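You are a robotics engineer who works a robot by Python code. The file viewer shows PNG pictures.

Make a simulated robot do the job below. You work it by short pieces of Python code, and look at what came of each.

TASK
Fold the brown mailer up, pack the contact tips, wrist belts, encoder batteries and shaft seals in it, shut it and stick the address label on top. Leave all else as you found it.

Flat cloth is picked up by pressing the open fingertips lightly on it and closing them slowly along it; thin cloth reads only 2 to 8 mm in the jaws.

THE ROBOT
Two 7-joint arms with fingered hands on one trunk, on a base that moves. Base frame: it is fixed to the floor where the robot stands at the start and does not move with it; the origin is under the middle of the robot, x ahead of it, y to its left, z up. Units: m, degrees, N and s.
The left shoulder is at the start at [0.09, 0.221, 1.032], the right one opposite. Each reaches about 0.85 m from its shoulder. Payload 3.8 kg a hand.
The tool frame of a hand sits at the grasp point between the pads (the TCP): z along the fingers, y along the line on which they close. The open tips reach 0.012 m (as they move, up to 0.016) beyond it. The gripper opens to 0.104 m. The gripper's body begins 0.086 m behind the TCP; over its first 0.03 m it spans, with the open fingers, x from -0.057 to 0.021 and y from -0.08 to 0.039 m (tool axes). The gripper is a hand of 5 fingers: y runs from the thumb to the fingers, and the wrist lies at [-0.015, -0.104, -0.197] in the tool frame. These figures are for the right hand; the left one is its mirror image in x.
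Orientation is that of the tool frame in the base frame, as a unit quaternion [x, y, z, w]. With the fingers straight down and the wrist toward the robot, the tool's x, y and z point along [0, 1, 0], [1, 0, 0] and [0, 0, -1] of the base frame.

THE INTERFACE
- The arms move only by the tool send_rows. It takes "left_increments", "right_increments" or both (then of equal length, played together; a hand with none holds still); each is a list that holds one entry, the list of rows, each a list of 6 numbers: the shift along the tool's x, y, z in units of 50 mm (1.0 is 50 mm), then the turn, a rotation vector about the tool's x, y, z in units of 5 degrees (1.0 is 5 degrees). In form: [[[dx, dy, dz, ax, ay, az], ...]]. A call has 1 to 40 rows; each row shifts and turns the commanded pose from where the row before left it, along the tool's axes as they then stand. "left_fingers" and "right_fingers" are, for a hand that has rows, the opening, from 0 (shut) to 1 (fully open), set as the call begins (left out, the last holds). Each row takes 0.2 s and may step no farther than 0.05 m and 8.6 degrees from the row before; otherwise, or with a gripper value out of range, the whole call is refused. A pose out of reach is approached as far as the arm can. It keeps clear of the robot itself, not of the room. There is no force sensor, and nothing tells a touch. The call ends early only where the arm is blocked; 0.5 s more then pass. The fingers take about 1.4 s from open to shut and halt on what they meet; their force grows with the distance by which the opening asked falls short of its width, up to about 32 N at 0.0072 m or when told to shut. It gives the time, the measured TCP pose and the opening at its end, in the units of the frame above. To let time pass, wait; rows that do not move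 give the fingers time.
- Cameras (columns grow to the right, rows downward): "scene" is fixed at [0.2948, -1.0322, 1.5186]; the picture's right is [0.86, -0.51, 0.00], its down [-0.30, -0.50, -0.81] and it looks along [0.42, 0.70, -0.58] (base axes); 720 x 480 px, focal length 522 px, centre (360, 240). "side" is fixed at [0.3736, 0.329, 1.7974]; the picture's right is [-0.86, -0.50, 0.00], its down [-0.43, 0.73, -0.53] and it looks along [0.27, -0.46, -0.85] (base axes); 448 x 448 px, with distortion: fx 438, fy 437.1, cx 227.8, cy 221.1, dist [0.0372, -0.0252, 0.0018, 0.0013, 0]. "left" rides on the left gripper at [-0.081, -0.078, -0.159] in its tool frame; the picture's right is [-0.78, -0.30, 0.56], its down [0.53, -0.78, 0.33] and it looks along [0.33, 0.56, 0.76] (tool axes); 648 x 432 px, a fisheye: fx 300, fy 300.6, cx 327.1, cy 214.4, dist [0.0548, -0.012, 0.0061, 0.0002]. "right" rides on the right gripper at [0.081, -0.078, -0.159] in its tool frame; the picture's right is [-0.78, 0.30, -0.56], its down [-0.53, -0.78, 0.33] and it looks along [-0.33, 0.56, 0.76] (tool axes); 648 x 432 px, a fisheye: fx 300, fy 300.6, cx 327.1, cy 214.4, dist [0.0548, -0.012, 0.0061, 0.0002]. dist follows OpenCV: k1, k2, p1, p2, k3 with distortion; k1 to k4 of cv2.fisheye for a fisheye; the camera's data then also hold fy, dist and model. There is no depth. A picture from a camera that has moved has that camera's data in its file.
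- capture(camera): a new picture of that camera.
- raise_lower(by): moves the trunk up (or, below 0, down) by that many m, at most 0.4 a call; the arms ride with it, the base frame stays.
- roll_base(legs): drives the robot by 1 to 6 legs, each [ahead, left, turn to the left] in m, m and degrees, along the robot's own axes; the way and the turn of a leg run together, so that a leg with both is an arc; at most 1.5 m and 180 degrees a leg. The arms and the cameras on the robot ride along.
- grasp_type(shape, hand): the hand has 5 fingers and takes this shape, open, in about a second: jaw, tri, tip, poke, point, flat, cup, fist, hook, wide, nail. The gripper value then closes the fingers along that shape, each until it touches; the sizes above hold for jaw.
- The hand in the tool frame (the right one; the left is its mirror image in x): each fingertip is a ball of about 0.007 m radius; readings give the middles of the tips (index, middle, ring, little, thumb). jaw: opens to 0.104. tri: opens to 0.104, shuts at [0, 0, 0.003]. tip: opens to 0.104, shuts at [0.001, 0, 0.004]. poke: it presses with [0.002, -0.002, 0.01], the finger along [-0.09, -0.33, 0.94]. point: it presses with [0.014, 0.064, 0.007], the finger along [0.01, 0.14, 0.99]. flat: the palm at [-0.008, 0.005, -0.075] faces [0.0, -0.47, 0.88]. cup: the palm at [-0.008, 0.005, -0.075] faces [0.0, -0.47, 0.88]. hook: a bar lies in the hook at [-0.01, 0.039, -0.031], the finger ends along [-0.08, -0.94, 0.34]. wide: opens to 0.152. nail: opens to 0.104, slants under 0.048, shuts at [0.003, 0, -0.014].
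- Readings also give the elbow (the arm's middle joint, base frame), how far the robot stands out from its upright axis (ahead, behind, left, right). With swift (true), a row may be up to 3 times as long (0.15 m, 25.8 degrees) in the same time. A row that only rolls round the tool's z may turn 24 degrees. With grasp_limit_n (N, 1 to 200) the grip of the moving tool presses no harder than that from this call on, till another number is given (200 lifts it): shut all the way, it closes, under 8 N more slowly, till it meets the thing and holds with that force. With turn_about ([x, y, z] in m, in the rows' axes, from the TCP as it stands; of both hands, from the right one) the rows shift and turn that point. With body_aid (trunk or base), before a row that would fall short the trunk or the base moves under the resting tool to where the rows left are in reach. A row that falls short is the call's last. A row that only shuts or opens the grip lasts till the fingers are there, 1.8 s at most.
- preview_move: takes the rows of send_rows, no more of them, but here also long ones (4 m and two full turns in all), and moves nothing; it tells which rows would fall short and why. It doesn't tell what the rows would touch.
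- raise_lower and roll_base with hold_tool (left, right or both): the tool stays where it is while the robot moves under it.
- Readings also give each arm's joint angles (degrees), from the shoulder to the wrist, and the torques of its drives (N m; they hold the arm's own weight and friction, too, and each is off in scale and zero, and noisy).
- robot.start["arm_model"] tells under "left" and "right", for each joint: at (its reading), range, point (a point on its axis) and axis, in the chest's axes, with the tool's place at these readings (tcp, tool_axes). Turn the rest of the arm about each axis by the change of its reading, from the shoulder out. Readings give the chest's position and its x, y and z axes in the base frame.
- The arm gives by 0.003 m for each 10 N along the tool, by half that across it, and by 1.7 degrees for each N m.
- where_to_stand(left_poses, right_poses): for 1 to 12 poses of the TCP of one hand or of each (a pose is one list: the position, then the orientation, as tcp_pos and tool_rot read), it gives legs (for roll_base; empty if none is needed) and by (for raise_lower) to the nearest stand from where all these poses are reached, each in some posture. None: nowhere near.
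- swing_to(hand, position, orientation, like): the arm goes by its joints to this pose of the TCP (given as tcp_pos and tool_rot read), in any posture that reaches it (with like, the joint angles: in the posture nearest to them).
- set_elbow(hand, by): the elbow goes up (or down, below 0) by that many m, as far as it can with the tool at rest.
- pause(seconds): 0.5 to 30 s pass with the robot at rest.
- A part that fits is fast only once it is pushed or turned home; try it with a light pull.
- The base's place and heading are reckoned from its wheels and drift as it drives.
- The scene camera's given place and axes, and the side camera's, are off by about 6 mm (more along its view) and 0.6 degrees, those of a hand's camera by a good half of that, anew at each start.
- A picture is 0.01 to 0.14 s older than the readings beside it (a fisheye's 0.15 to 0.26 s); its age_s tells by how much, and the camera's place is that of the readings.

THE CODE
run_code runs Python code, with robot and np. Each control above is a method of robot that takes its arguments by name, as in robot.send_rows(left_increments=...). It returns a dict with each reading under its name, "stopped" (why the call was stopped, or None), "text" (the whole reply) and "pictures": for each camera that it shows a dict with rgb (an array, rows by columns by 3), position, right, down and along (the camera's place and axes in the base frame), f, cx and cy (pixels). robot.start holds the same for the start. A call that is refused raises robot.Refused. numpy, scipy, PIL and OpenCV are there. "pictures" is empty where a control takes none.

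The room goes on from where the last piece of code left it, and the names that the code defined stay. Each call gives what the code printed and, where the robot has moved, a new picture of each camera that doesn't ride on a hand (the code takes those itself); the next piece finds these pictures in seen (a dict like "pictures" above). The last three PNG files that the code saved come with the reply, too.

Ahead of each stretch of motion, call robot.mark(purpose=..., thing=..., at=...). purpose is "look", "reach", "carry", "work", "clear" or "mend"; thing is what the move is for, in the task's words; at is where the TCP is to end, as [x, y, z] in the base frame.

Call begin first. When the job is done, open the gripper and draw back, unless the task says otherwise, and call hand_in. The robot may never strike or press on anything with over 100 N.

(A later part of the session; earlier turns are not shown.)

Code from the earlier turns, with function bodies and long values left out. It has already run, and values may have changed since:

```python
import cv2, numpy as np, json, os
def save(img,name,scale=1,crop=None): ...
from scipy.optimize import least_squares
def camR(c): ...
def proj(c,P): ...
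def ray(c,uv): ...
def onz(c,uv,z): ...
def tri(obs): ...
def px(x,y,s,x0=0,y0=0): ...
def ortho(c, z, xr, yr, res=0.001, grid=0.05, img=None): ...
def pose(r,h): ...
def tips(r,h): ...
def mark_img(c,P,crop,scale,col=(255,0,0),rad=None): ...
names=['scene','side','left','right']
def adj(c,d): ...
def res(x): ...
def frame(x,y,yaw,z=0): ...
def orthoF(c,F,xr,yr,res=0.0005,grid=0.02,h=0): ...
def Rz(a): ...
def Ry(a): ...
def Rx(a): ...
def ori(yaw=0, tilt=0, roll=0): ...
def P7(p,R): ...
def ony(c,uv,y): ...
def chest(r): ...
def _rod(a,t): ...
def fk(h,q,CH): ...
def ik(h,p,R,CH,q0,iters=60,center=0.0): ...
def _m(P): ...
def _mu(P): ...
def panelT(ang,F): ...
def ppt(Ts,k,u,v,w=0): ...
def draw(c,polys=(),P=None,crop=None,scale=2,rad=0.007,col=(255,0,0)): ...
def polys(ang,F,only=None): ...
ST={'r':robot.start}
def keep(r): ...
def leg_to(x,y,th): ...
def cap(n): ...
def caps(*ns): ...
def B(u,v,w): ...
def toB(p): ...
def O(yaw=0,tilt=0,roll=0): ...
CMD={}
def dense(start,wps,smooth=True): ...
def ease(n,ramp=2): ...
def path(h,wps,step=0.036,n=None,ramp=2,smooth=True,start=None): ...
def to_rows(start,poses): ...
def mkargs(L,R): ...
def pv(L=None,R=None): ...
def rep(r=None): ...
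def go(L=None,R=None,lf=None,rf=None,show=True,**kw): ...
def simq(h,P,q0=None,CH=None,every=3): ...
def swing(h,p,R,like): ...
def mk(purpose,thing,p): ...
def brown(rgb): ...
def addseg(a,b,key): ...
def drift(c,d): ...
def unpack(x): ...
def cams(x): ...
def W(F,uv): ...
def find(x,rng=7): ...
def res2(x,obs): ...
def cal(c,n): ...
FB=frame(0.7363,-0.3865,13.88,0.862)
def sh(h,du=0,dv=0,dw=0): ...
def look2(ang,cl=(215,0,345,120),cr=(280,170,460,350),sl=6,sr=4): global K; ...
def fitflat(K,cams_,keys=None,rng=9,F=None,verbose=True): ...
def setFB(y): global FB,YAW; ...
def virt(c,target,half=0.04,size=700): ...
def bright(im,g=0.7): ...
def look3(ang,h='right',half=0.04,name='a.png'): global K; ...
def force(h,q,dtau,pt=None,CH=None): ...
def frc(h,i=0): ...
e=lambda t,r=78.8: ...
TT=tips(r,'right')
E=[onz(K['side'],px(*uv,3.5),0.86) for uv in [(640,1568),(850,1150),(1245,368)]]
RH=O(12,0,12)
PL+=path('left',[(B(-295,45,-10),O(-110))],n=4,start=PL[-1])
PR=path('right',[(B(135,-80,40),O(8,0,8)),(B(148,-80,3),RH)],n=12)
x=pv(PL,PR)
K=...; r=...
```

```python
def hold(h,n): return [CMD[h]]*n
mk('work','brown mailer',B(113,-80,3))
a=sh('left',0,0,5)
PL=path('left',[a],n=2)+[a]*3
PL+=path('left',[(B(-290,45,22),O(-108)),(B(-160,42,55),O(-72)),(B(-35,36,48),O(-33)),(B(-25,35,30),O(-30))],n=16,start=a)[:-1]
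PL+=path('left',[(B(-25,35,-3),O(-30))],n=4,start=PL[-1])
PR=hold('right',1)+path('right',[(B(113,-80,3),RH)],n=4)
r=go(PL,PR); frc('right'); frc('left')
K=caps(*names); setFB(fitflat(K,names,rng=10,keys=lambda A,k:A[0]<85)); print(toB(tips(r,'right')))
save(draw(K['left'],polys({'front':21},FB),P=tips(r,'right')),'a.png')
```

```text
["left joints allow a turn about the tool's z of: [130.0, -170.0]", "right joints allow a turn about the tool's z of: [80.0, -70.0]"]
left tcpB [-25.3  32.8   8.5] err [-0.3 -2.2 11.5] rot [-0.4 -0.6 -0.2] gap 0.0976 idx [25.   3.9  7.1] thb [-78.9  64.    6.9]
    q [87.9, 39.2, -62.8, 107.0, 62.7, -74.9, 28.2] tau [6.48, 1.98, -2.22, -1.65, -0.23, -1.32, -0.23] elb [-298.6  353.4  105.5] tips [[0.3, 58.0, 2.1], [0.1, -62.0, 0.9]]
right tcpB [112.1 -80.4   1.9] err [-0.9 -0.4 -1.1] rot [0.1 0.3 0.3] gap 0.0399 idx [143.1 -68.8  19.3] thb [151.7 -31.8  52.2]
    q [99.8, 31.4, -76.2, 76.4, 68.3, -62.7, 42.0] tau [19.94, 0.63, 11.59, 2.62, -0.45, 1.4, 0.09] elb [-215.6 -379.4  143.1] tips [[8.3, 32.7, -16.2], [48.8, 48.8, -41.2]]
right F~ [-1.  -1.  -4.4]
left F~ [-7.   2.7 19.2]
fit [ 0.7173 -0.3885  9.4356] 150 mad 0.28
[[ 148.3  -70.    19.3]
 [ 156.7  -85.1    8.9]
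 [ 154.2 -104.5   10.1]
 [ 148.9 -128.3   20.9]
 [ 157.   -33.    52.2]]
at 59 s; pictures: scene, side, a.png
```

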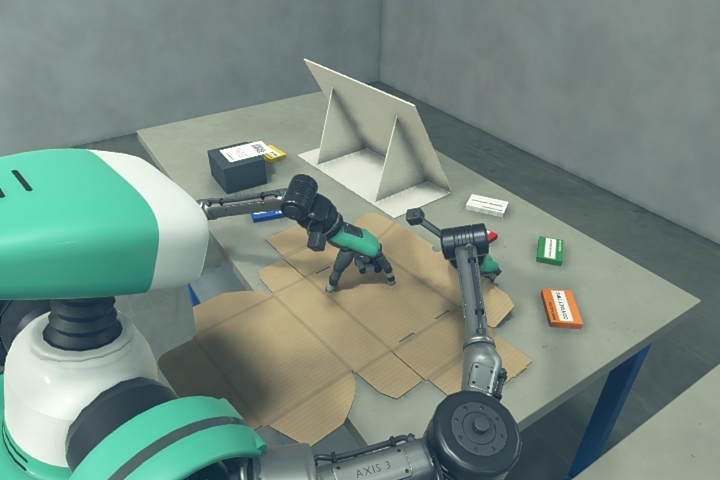

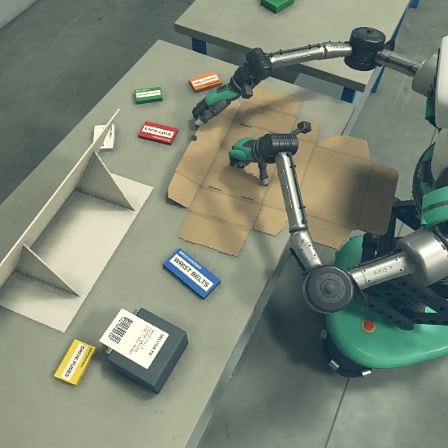

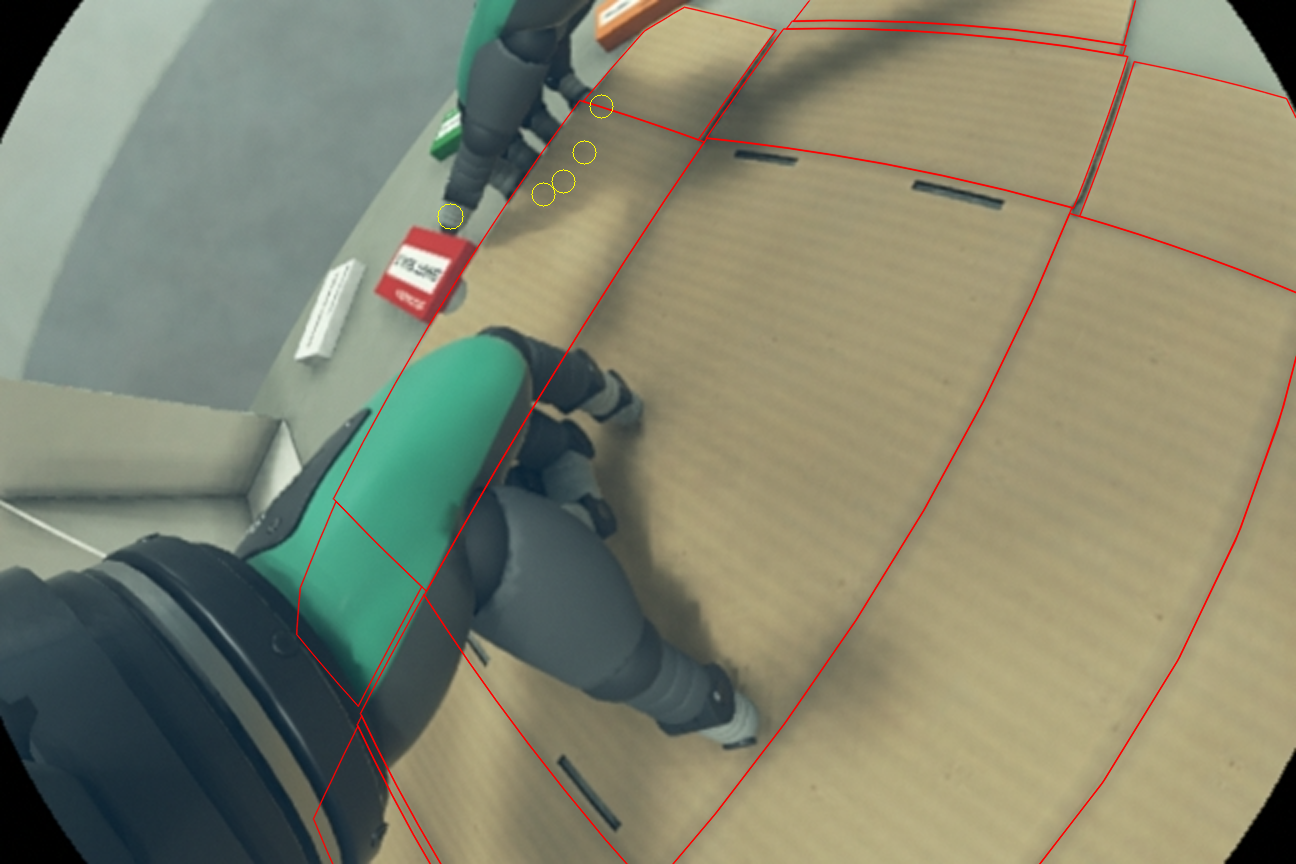

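```python
def tipoff(h,i,R=None,r=None):
    r=r or ST['r']; R=CMD[h][1] if R is None else R; return R@np.array(r[h+'_fingertips'][i])
io=tipoff('right',0)
def arcF(phi,rad,v=-66): return (B(84.5+rad*np.cos(np.radians(phi)),v,rad*np.sin(np.radians(phi)))-io,CMD['right'][1])
wp=[arcF(p,np.interp(p,[17,50],[66,62]),np.interp(p,[17,70],[-70,-64])) for p in np.arange(25,113,8.7)]
mk('work','brown mailer',wp[-1][0])
r=go(None,path('right',wp,n=12)); frc('right'); frc('left')
K=caps(*names); setFB(fitflat(K,names,rng=10,keys=lambda A,k:A[0]<85)); print(toB(tips(r,'right')))
save(draw(K['left'],polys({'front':119},FB,['front','eFL','eFR','base']),P=tips(r,'right'),scale=1.5),'a.png')
wp=[arcF(p,62,-64) for p in (104,94,84,74)]
r=go(None,path('right',wp,n=5)); frc('right')
K=caps(*names)
save(draw(K['left'],polys({'front':90},FB,['front','eFL','eFR','base']),P=tips(r,'right'),scale=1.5),'b.png')
```

```text
["right joints allow a turn about the tool's z of: [120.0, -130.0]"]
left tcpB [-19.9  32.3   8.9] err [-0.2 -1.7 11.9] rot [-0.5 -0.3 -0.3] gap 0.0969 idx [29.1  3.6  6.2] thb [-71.2  62.4   6.7]
    q [88.1, 39.1, -62.8, 106.9, 62.8, -75.1, 28.1] tau [6.09, 2.24, -2.42, -1.17, -0.13, -1.08, -0.17] elb [-293.   352.7  105.5] tips [[0.0, 56.8, 3.2], [0.1, -59.5, 1.6]]
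right tcpB [ 31.2 -74.   43.3] err [1.  1.4 3.4] rot [ 0.1 -0.3 -0.1] gap 0.0399 idx [ 63.2 -63.1  60.9] thb [ 70.7 -25.7  94. ]
    q [102.3, 40.8, -74.7, 100.0, 66.5, -71.0, 56.0] tau [14.02, -1.0, 9.13, 2.83, 0.53, 0.51, 0.02] elb [-232.1 -421.2  158.6] tips [[7.7, 33.6, -16.2], [48.8, 48.8, -41.2]]
right F~ [ 1.4 -2.8  3. ]
left F~ [-7.2  3.6 19.6]
fit [ 0.7172 -0.3884  9.408 ] 152 mad 0.45
[[  63.4  -63.1   60.9]
 [  70.7  -77.9   50.7]
 [  68.2  -97.2   51.8]
 [  62.7 -120.    64.7]
 [  70.9  -25.8   94. ]]
["right joints allow a turn about the tool's z of: [100.0, -100.0]"]
left tcpB [-20.4  32.2   9.3] err [-0.8 -1.7 12.3] rot [-0.4 -0.3 -0.2] gap 0.0952 idx [28.   4.2  6.7] thb [-71.4  62.    7.2]
    q [88.0, 39.1, -62.9, 106.8, 62.8, -75.1, 28.1] tau [6.2, 1.61, -2.35, -1.31, -0.22, -0.9, -0.18] elb [-291.1  353.9  105.9] tips [[0.1, 55.9, 3.0], [0.1, -59.1, 1.6]]
right tcpB [ 71.3 -75.2  41.3] err [ 0.7  0.2 -0.7] rot [-0.1 -0.1  0.2] gap 0.0399 idx [102.  -63.5  59. ] thb [110.6 -26.5  91.8]
    q [102.9, 36.3, -75.5, 89.3, 68.2, -68.5, 49.6] tau [15.42, 0.15, 9.48, 1.27, -0.25, 0.87, 0.07] elb [-221.8 -402.6  159.5] tips [[8.5, 32.5, -16.2], [48.8, 48.8, -41.2]]
right F~ [-3.1 -2.6  2.2]
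at 67 s; pictures: scene, side, a.png, b.png
```

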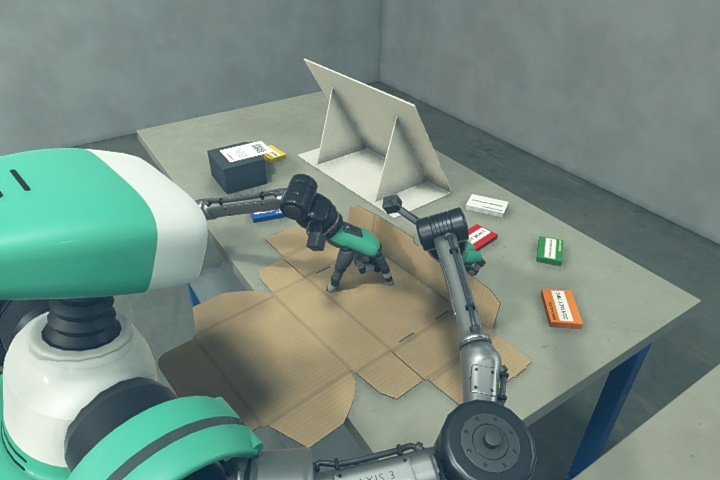

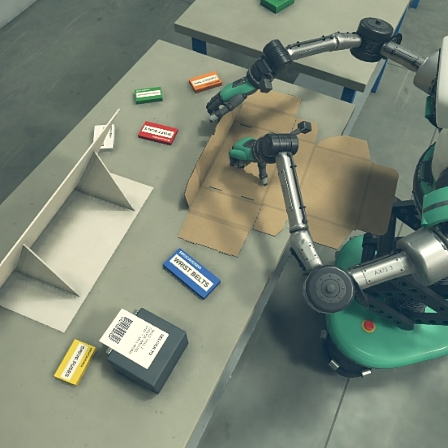

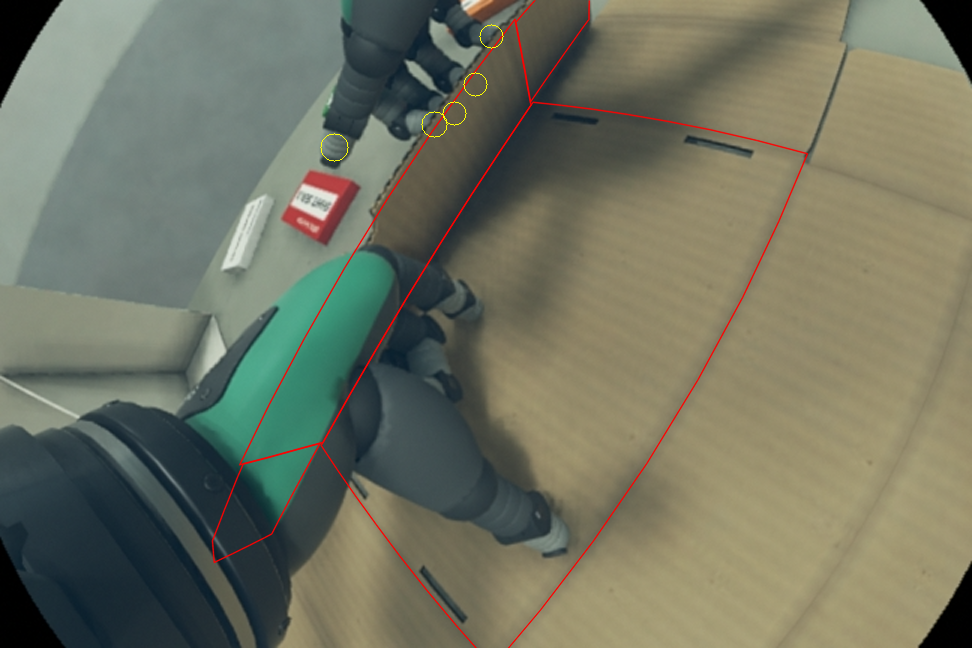

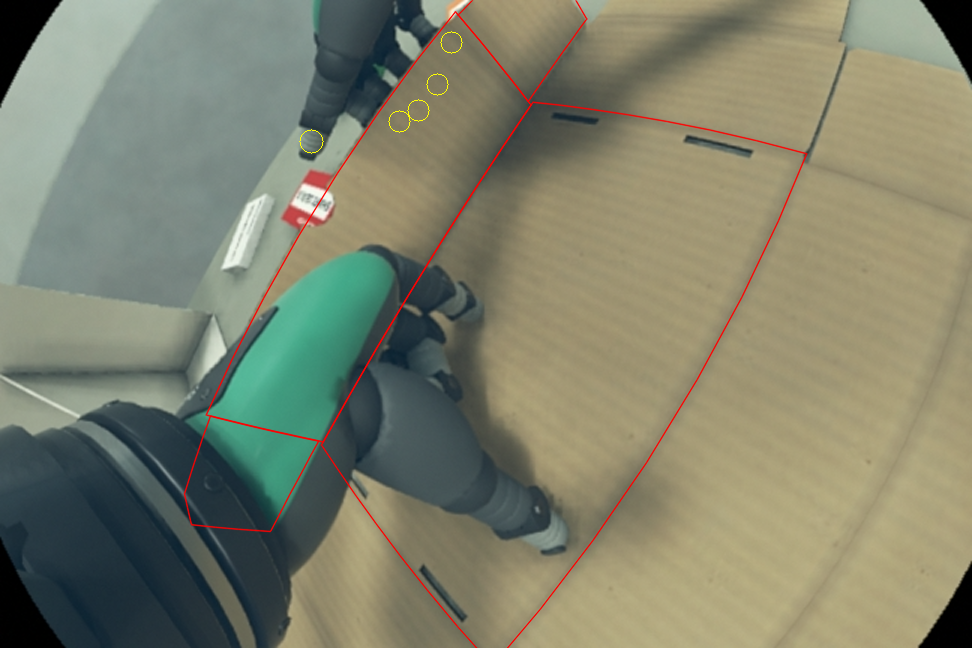

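```python
def solve_ang(ang,keys,obs,F=None):
    # obs: (cam, panel, u, v, pixel)
    F=FB if F is None else F
    def f(x):
        a=dict(ang); a.update(zip(keys,x)); Ts=panelT(a,F)
        return np.concatenate([proj(c,ppt(Ts,k,u,v))[0]-np.array(uv) for c,k,u,v,uv in obs])
    o=least_squares(f,[ang.get(k,0) for k in keys]); print(dict(zip(keys,o.x.round(1))),o.fun.round(1)); return dict(zip(keys,o.x))
ANG={'front':90}
FR=['front','eFL','eFR']
save(np.hstack([draw(K['side'],polys(ANG,FB,FR),crop=(165,75,285,225),scale=5),draw(K['scene'],polys(ANG,FB,FR),crop=(330,190,530,340),scale=5)]),'a.png')
save(draw(K['right'],polys(ANG,FB,FR),scale=1.5),'b.png')
```

```text
at 67 s; pictures: a.png, b.png
```

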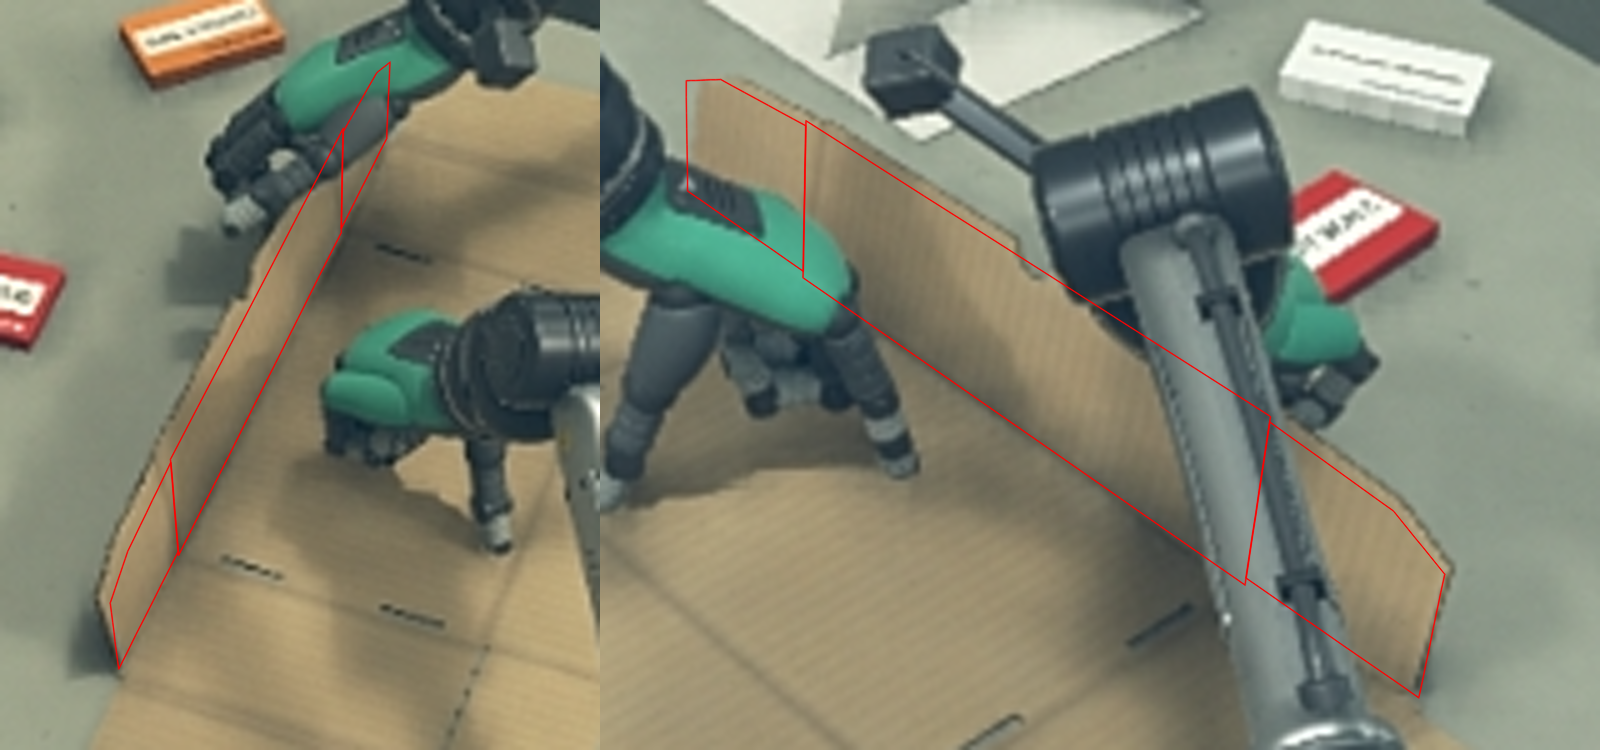

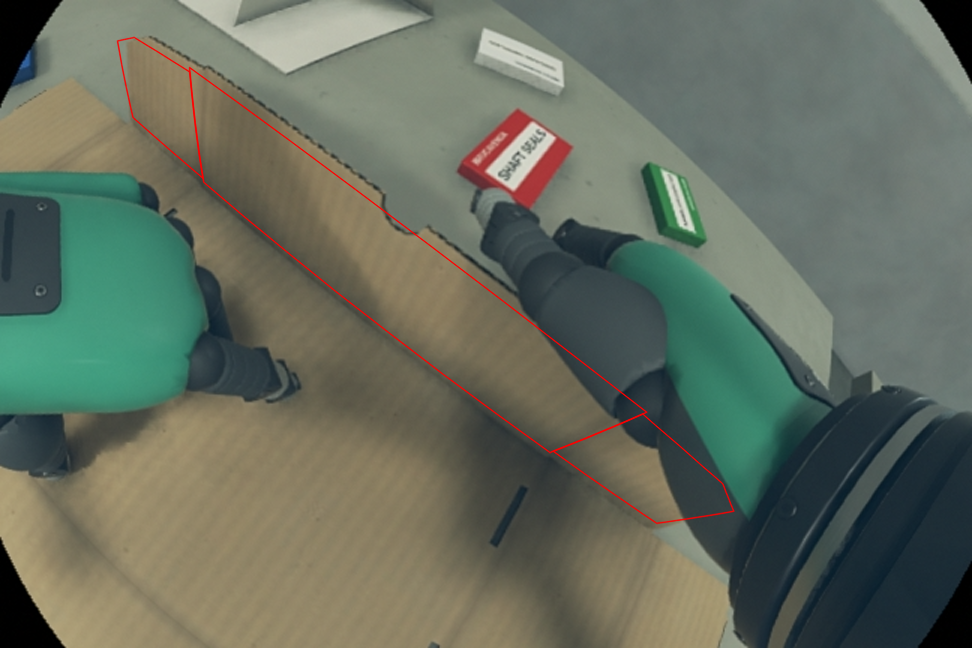

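```python
solve_ang(ANG,['front'],[(K['right'],'front',163.3,12,px(382,194,1.5)),(K['scene'],'front',163.3,12,px(416,238,5,330,190)),(K['side'],'eFL',146,205,px(98,597,5,165,75))])
wp=[arcF(p,62,-64) for p in (84,94,104,112,120)]
mk('work','brown mailer',wp[-1][0])
P=path('right',wp,n=5); P+=path('right',[arcF(p,62,-64) for p in (110,100,88,78)],n=5,start=P[-1])
r=go(None,P)
K=caps(*names); print(toB(tips(r,'right')))
ANG={'front':92}
save(np.hstack([draw(K['side'],polys(ANG,FB,FR),crop=(165,75,285,225),scale=4),draw(K['right'],polys(ANG,FB,FR),crop=(50,0,450,300),scale=2)]),'a.png')
```

```text
{'front': np.float64(83.9)} [-1.8 -2.9 -0.7  0.   0.1  0.1]
["right joints allow a turn about the tool's z of: [110.0, -100.0]"]
left tcpB [-20.   31.8   9.4] err [-0.5 -2.1 12.4] rot [-0.5 -0.6 -0.2] gap 0.0975 idx [28.1  3.2  7.6] thb [-71.8  61.5   6.6]
    q [87.7, 39.1, -63.0, 106.8, 62.6, -74.7, 28.1] tau [6.41, 1.98, -2.36, -1.03, 0.07, -1.32, -0.26] elb [-295.3  351.3  104. ] tips [[-0.5, 56.0, 2.5], [-0.4, -59.7, 2.0]]
right tcpB [ 65.4 -76.2  41.8] err [-1.  -0.7 -1.3] rot [-0.1  0.   0.3] gap 0.0397 idx [ 95.  -65.   59.9] thb [104.8 -27.5  92.1]
    q [102.4, 36.8, -75.1, 90.4, 67.8, -68.9, 50.2] tau [15.19, 1.0, 9.51, 1.51, -0.32, 0.87, 0.09] elb [-221.7 -404.7  162.1] tips [[8.3, 31.3, -16.8], [48.8, 48.8, -41.2]]
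[[  95.   -65.    59.9]
 [ 104.7  -79.8   49. ]
 [ 101.9 -100.8   50.6]
 [  96.9 -122.5   62.4]
 [ 104.8  -27.5   92.1]]
at 70 s; pictures: scene, side, a.png
```

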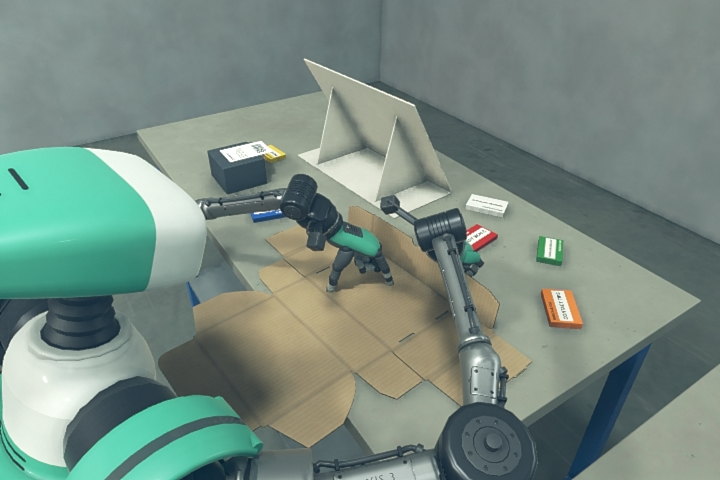

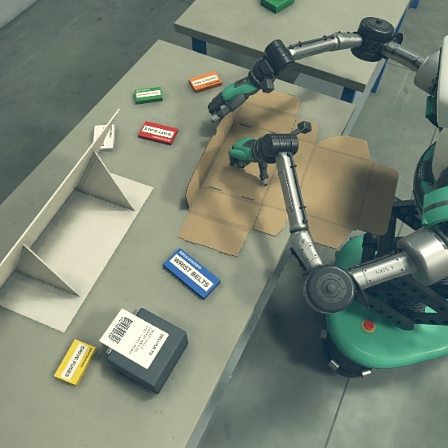

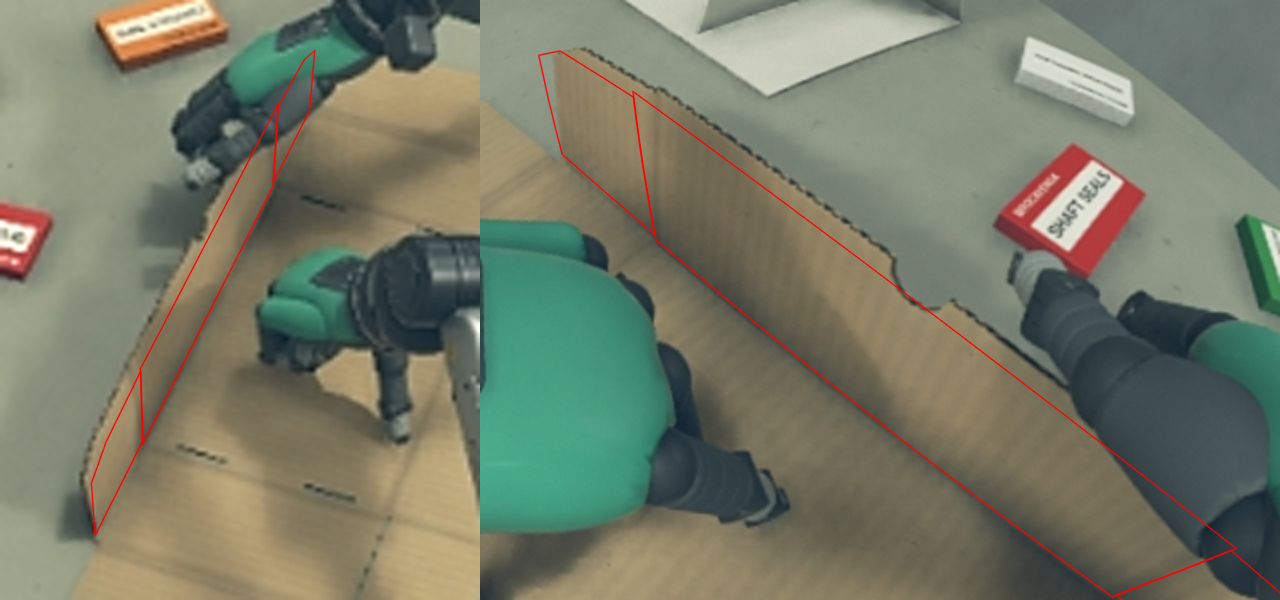

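```python
mk('reach','brown mailer',arcF(50,66,-100)[0])
r=go(None,path('right',[arcF(64,63,-72),arcF(50,66,-100)],n=4))
K=caps(*names); print(toB(tips(r,'right')))
ANG={'front':75}
save(np.hstack([draw(K['side'],polys(ANG,FB,FR),crop=(165,75,285,225),scale=4),draw(K['right'],polys(ANG,FB,FR),crop=(0,0,400,300),scale=2)]),'a.png')
```

```text
["right joints allow a turn about the tool's z of: [100.0, -80.0]"]
left tcpB [-22.   31.9   8.9] err [-2.4 -2.  11.9] rot [-0.5 -0.5 -0.2] gap 0.0944 idx [26.3  4.4  7.5] thb [-72.9  61.5   6.4]
    q [87.7, 39.1, -63.0, 106.7, 62.6, -74.7, 28.1] tau [5.85, 1.47, -2.56, -1.36, 0.11, -1.27, -0.14] elb [-295.3  351.3  104. ] tips [[0.5, 55.5, 2.1], [0.0, -59.0, 1.8]]
right tcpB [  96.5 -111.2   33.7] err [0.5 0.2 0.7] rot [-0.1 -0.1  0.2] gap 0.0401 idx [127.6 -99.8  51. ] thb [135.7 -62.5  84.2]
    q [100.8, 38.2, -73.8, 84.5, 69.9, -66.3, 42.5] tau [15.86, 0.59, 9.4, 1.68, -0.16, 0.78, 0.05] elb [-226.9 -412.7  155.6] tips [[8.0, 32.9, -15.9], [48.8, 48.8, -41.2]]
[[ 127.6  -99.8   51. ]
 [ 135.8 -114.8   41. ]
 [ 133.  -135.9   42.6]
 [ 127.9 -157.6   54.4]
 [ 135.7  -62.5   84.2]]
at 73 s; pictures: scene, side, a.png
```

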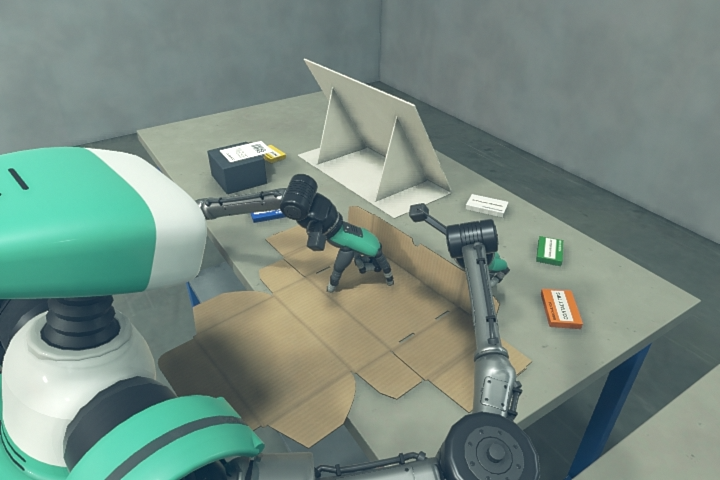

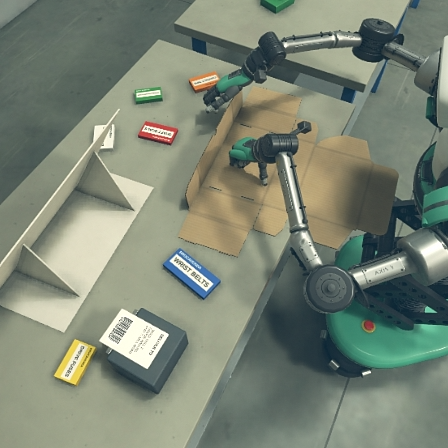

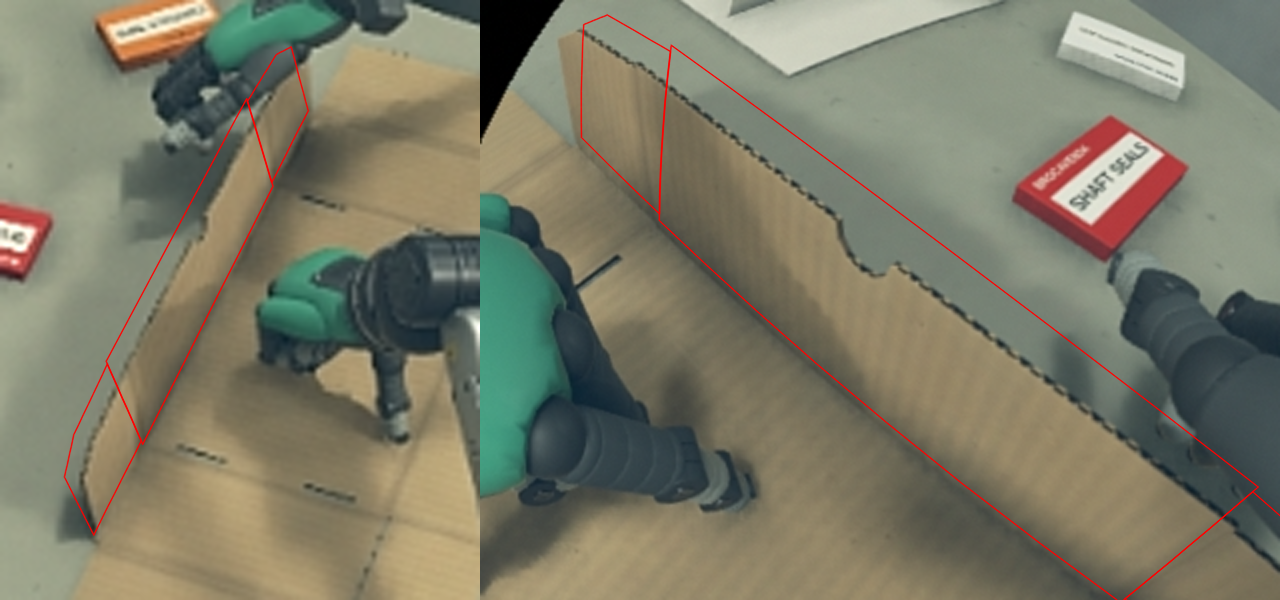

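```python
ANG=solve_ang(ANG,['front'],[(K['right'],'front',163.3,12,px(836-480,218,2)),(K['right'],'front',163.3,-12,px(893-480,267,2)),(K['side'],'eFL',146,205,px(82,480,4,165,75))])
RE=O(12,0,22)
it=np.array(ST['r']['right_fingertips'][0]); pip=np.array([0.011,0.064,-0.036])
def toBv(v): return v@FB[:3,:3]*1000
print('tip->pip',toBv(RE@(pip-it)).round(1),'tip->thumb',toBv(RE@(np.array(ST['r']['right_fingertips'][4])-it)).round(1))
def earpt(a,rad,off,cu=88,cv=-126,su=-1,sv=-1):
    a=np.radians(a); d=np.array([su*np.sin(a),sv*np.cos(a)]); n=np.array([-su*np.cos(a),sv*np.sin(a)]); return np.array([cu,cv])+rad*d+off*n
dp=toBv(RE@(pip-it))[:2]
T_=[np.array([122,-160]),earpt(0,62,16),earpt(20,62,9),earpt(40,62,9),earpt(60,63,9),earpt(80,68,9),earpt(100,48,11)-dp,earpt(115,52,11)-dp,earpt(130,54,11)-dp]
print(np.round(T_))
wp=[(B(t[0],t[1],50)-RE@it,RE) for t in T_]
P=path('right',wp,step=0.024); print(len(P)); simq('right',P,every=100)
mk('work','brown mailer',wp[-1][0])
r=go(None,P+[P[-1]]*2)
K=caps(*names)
ANG['eFR']=127
save(np.hstack([draw(K['left'],polys(ANG,FB,FR),crop=(200,0,500,250),scale=3),draw(K['scene'],polys(ANG,FB,FR),crop=(380,200,530,350),scale=5)]),'a.png')
```

```text
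{'front': np.float64(86.5)} [-1.9 -1.   0.  -1.8  0.1 -0.2]
tip->pip [31.4  1.8 19.8] tip->thumb [ 9.7 31.  38.7]
[[ 122. -160.]
 [ 104. -188.]
 [  75. -187.]
 [  55. -179.]
 [  38. -165.]
 [  23. -147.]
 [   7. -130.]
 [   5. -116.]
 [   8. -102.]]
12
r 0 [100.  40. -73.  85.  71. -66.  41.] err 0.0 0.0 elb [-231.9 -417.4  152.8]
r 11 [ 91.  56. -66. 115.  70. -65.  59.] err 0.0 0.0 elb [-286.8 -483.2  134. ]
["right joints allow a turn about the tool's z of: [140.0, -190.0]"]
left tcpB [-22.  32.   9.] err [-2.5 -1.9 12. ] rot [-0.5 -0.5 -0.2] gap 0.0882 idx [25.4  4.7  7.6] thb [-74.3  61.9   7.1]
    q [88.0, 39.1, -62.8, 106.9, 62.7, -75.0, 28.2] tau [5.76, 1.39, -2.65, -1.66, 0.15, -1.27, -0.22] elb [-289.8  351.4  104.4] tips [[0.3, 54.7, 2.1], [-0.4, -60.2, 1.2]]
right tcpB [ -24.3 -109.4   31.4] err [-0.5  0.4 -0.9] rot [ 0.2 -0.1  0.1] gap 0.0399 idx [   8.2 -101.    49.9] thb [ 17.1 -70.2  88.1]
    q [94.5, 56.5, -69.9, 115.3, 71.2, -63.0, 59.4] tau [11.76, 1.49, 9.39, 1.58, -0.14, 1.0, 0.05] elb [-284.4 -484.1  143.7] tips [[8.2, 33.5, -16.5], [48.8, 48.8, -41.2]]
at 77 s; pictures: scene, side, a.png
```

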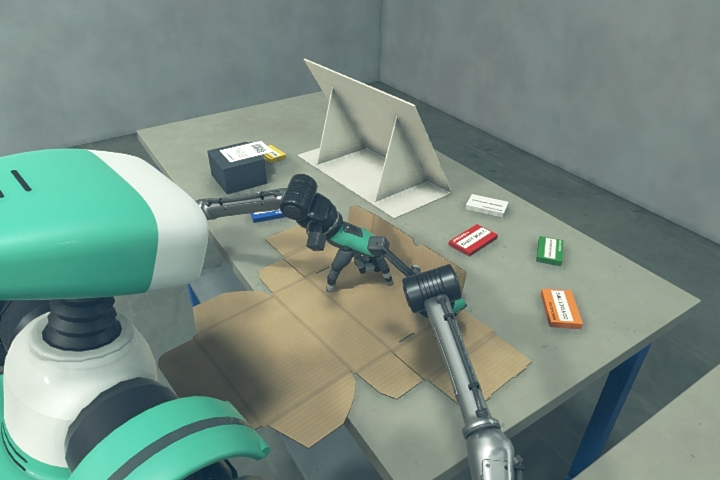

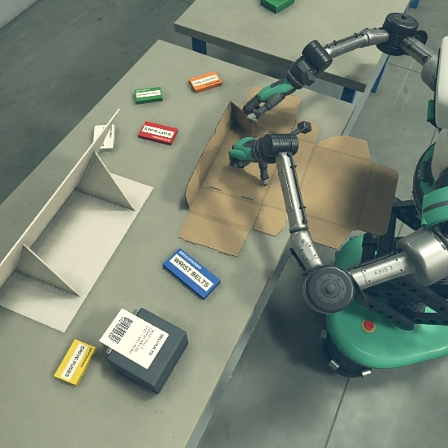

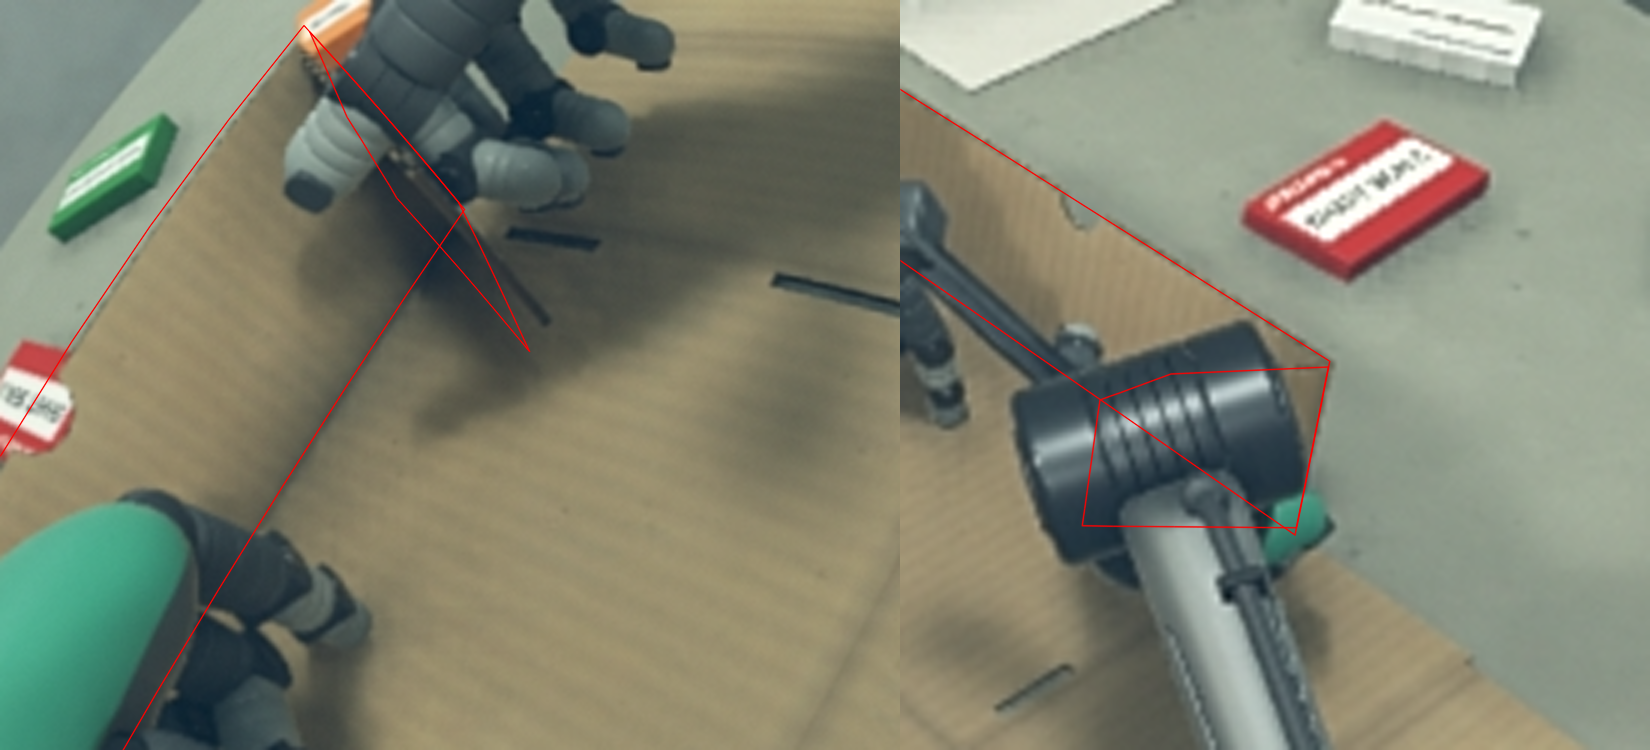

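```python
ANG.update(solve_ang(ANG,['eFR'],[(K['left'],'eFR',88,-205,px(547,324,3,200,0))]))
save(draw(K['side'],polys(ANG,FB,FR),crop=(205,85,295,165),scale=8),'a.png')
```

```text
{'eFR': np.float64(121.4)} [1.8 2.5]
at 77 s; pictures: a.png
```

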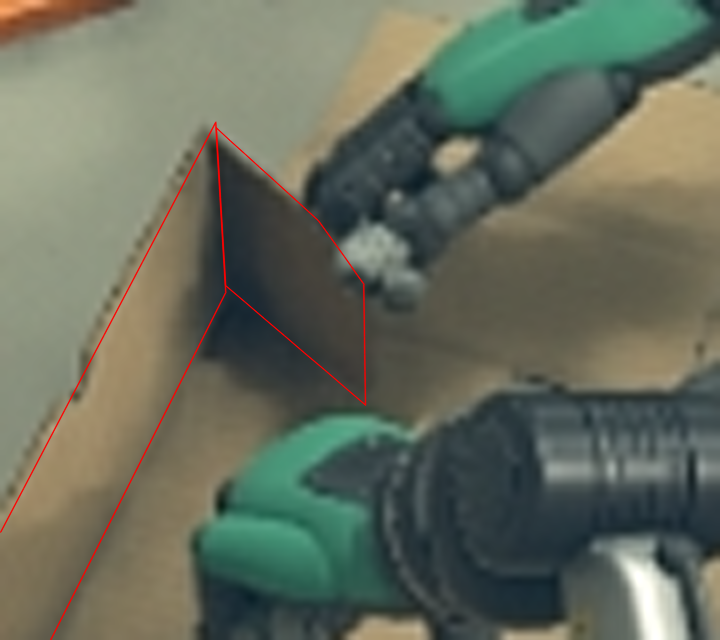

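```python
mk('work','brown mailer',sh('right',3,5,0)[0])
a=sh('right',3,5.5,0)
r=go(None,path('right',[a],n=2)+[a]*3,show=False)
RL=O(-50,-10,-10); il=np.array([0.0,0.058,0.0022])
for j in (1,2,3,4): print(toBv(RL@(np.array(ST['r']['left_fingertips'][j])-il)).round())
def LI(u,v,w,R=RL): return (B(u,v,w)-R@il,R)
def RI(u,v,w,R): return (B(u,v,w)-R@it,R)
PL=path('left',[LI(27,8,35,O(-31)),LI(45,90,100,O(-40,-5,-5)),LI(100,172,105),LI(112,184,85),LI(108,183,59)],n=14)
PR=path('right',[RI(0,-112,50,RE),RI(-42,-120,50,RE),RI(-50,-85,48,O(12,0,18)),RI(-25,-25,42,RH),RI(-15,-12,28,RH)],n=11)
PR+=path('right',[RI(-15,-12,12,RH)],n=3,start=PR[-1])
mk('reach','brown mailer',PL[-1][0])
r=go(PL,PR); frc('right',1)
K=caps(*names); setFB(fitflat(K,names,rng=10,keys=lambda A,k:A[0]<85))
ANG['eFR']=92
save(np.hstack([draw(K['side'],polys(ANG,FB,FR),crop=(165,75,285,225),scale=5),draw(K['scene'],polys(ANG,FB,FR),crop=(330,190,530,340),scale=5)]),'a.png')
save(draw(K['left'],polys(ANG,FB,FR),P=tips(r,'left'),scale=1.5),'b.png')
```

```text
["right joints allow a turn about the tool's z of: [160.0, -190.0]"]
[-19.  52.  57.]
[-7. 65. 63.]
[ 3. 73. 68.]
[-72.  91.  21.]
["left joints allow a turn about the tool's z of: [0.0, -130.0]", "right joints allow a turn about the tool's z of: [150.0, -210.0]"]
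left tcpB [ 74.8 227.4  70.6] err [ 1.6 -0.5 -0.5] rot [-0.  -0.1 -0.1] gap 0.1017 idx [108.5 184.4  58.6] thb [ 37.7 273.3  78.9]
    q [106.2, 24.6, -54.8, 34.2, 86.5, -96.4, -41.3] tau [20.2, 0.61, 2.4, 2.14, 0.32, 0.25, -0.03] elb [-246.5  289.7  186.8] tips [[0.4, 55.9, 2.6], [-0.5, -59.6, 1.9]]
right tcpB [-44.4 -20.9  -0.8] err [1.9 2.4 4.4] rot [ 0.1 -0.7 -0.2] gap 0.0396 idx [-12.9  -9.1  16.3] thb [-5.4 27.4 50.1]
    q [97.8, 38.6, -78.1, 114.5, 55.2, -74.4, 73.1] tau [9.13, 0.44, 4.69, 1.88, 0.65, -0.23, 0.15] elb [-227.7 -411.4  140.6] tips [[8.5, 33.4, -15.2], [48.9, 48.6, -41.1]]
right F~ [-2.4 -2.4 12.7]
fit [ 0.7171 -0.3885  9.4143] 179 mad 0.5
at 82 s; pictures: scene, side, a.png, b.png
```

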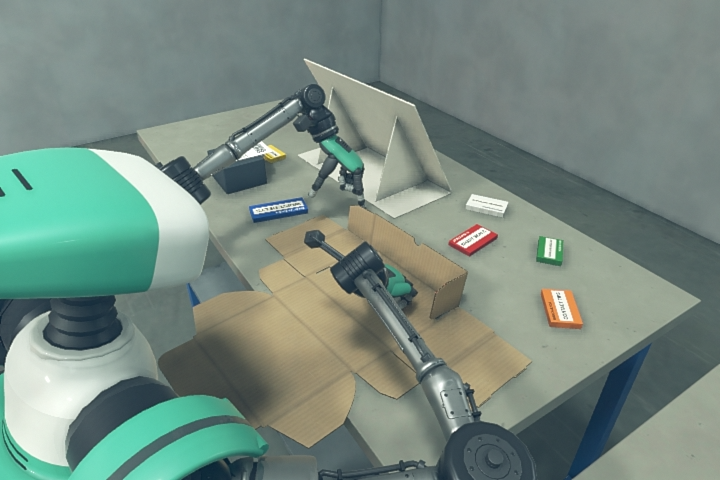

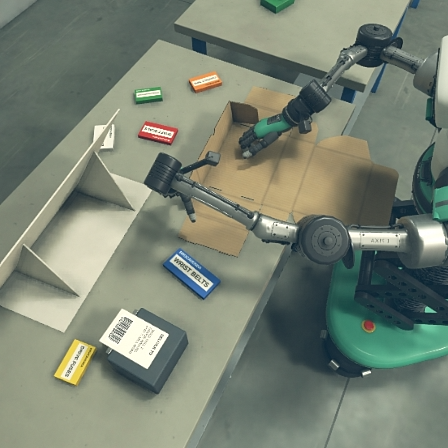

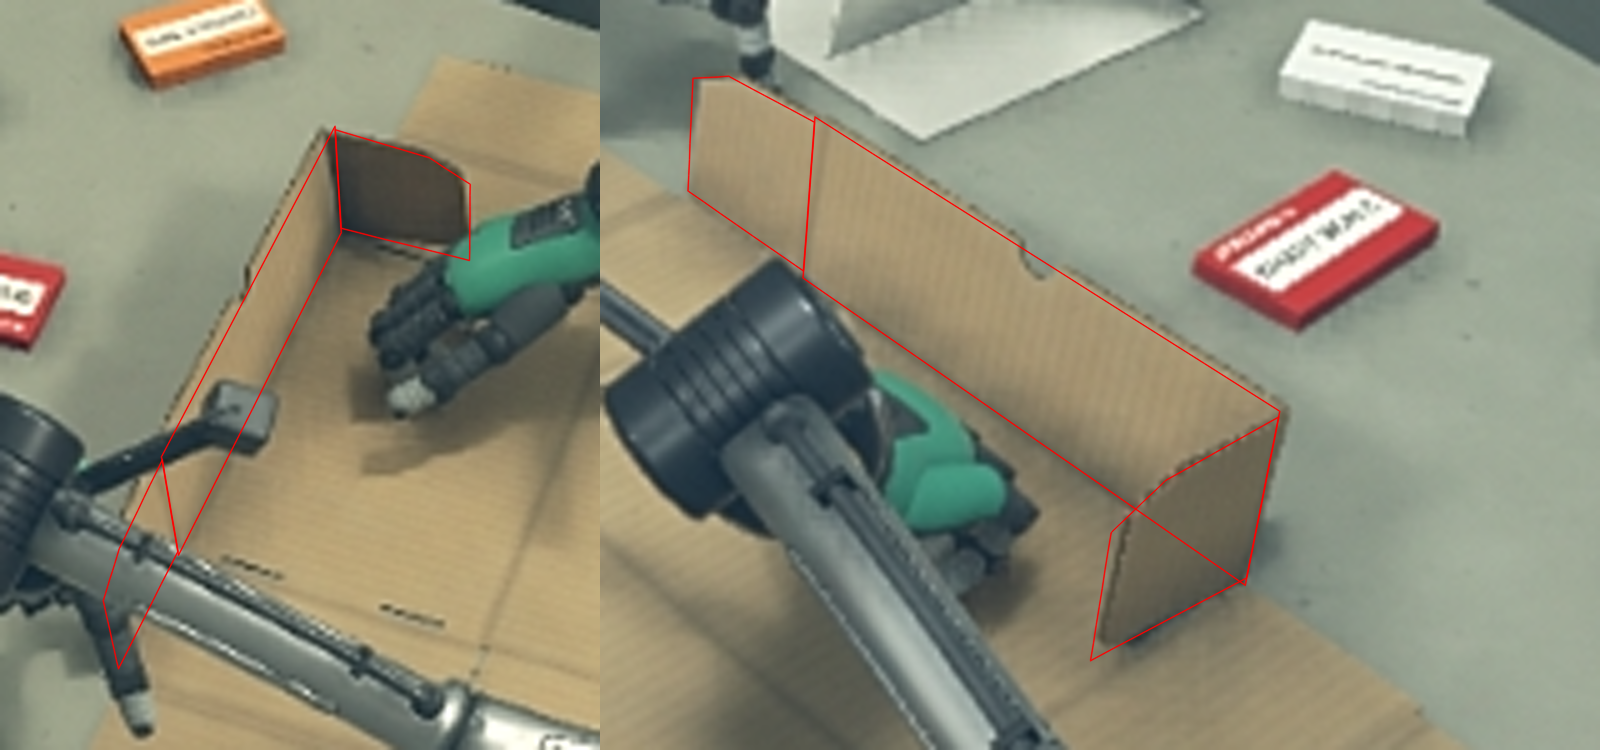

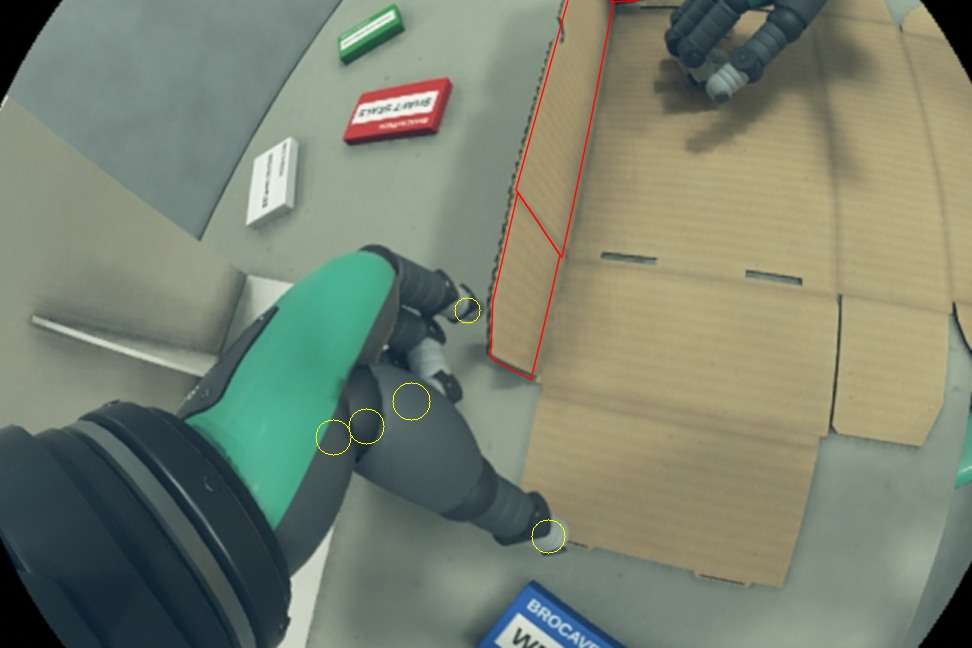

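```python
T_=[earpt(a,58,9,89,126,-1,1) for a in (0,20,40,60,80,100,115,129)]
print(np.round(T_))
wp=[LI(t[0],t[1],59) for t in T_]
P=path('left',wp,step=0.022); mk('work','brown mailer',wp[-1][0])
r=go(P+[P[-1]]*2,None)
K=caps(*names); ANG['front']=83; ANG['eFL']=125
save(np.hstack([draw(K['left'],polys(ANG,FB,FR),crop=(200,80,500,330),scale=3),draw(K['right'],polys(ANG,FB,FR),crop=(80,0,380,250),scale=3)]),'a.png')
```

```text
[[ 98. 184.]
 [ 78. 184.]
 [ 59. 176.]
 [ 43. 163.]
 [ 33. 145.]
 [ 30. 125.]
 [ 33. 110.]
 [ 38.  96.]]
["left joints allow a turn about the tool's z of: [50.0, -150.0]"]
left tcpB [  1.6 142.2  71.4] err [-1.8  0.9  0.3] rot [-0.1 -0.3 -0.1] gap 0.1037 idx [37.3 96.9 59.4] thb [-35.5 188.1  79.6]
    q [95.7, 36.9, -54.1, 75.8, 91.3, -92.9, -14.8] tau [17.44, 0.23, 4.7, 0.97, 0.06, 0.61, -0.14] elb [-278.5  343.3  143.1] tips [[0.4, 58.8, 2.2], [-0.5, -59.6, 1.9]]
right tcpB [-44.2 -23.8  -0.1] err [ 2.  -0.6  5.1] rot [ 0.2 -1.  -0.4] gap 0.0398 idx [-12.8 -12.1  17.1] thb [-5.3 24.3 51.1]
    q [97.8, 38.6, -78.1, 114.8, 54.9, -74.5, 73.5] tau [8.26, -0.62, 4.59, 1.17, 0.57, 0.27, 0.09] elb [-227.6 -411.3  138.9] tips [[8.5, 33.4, -15.2], [48.9, 48.6, -41.1]]
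at 86 s; pictures: scene, side, a.png
```

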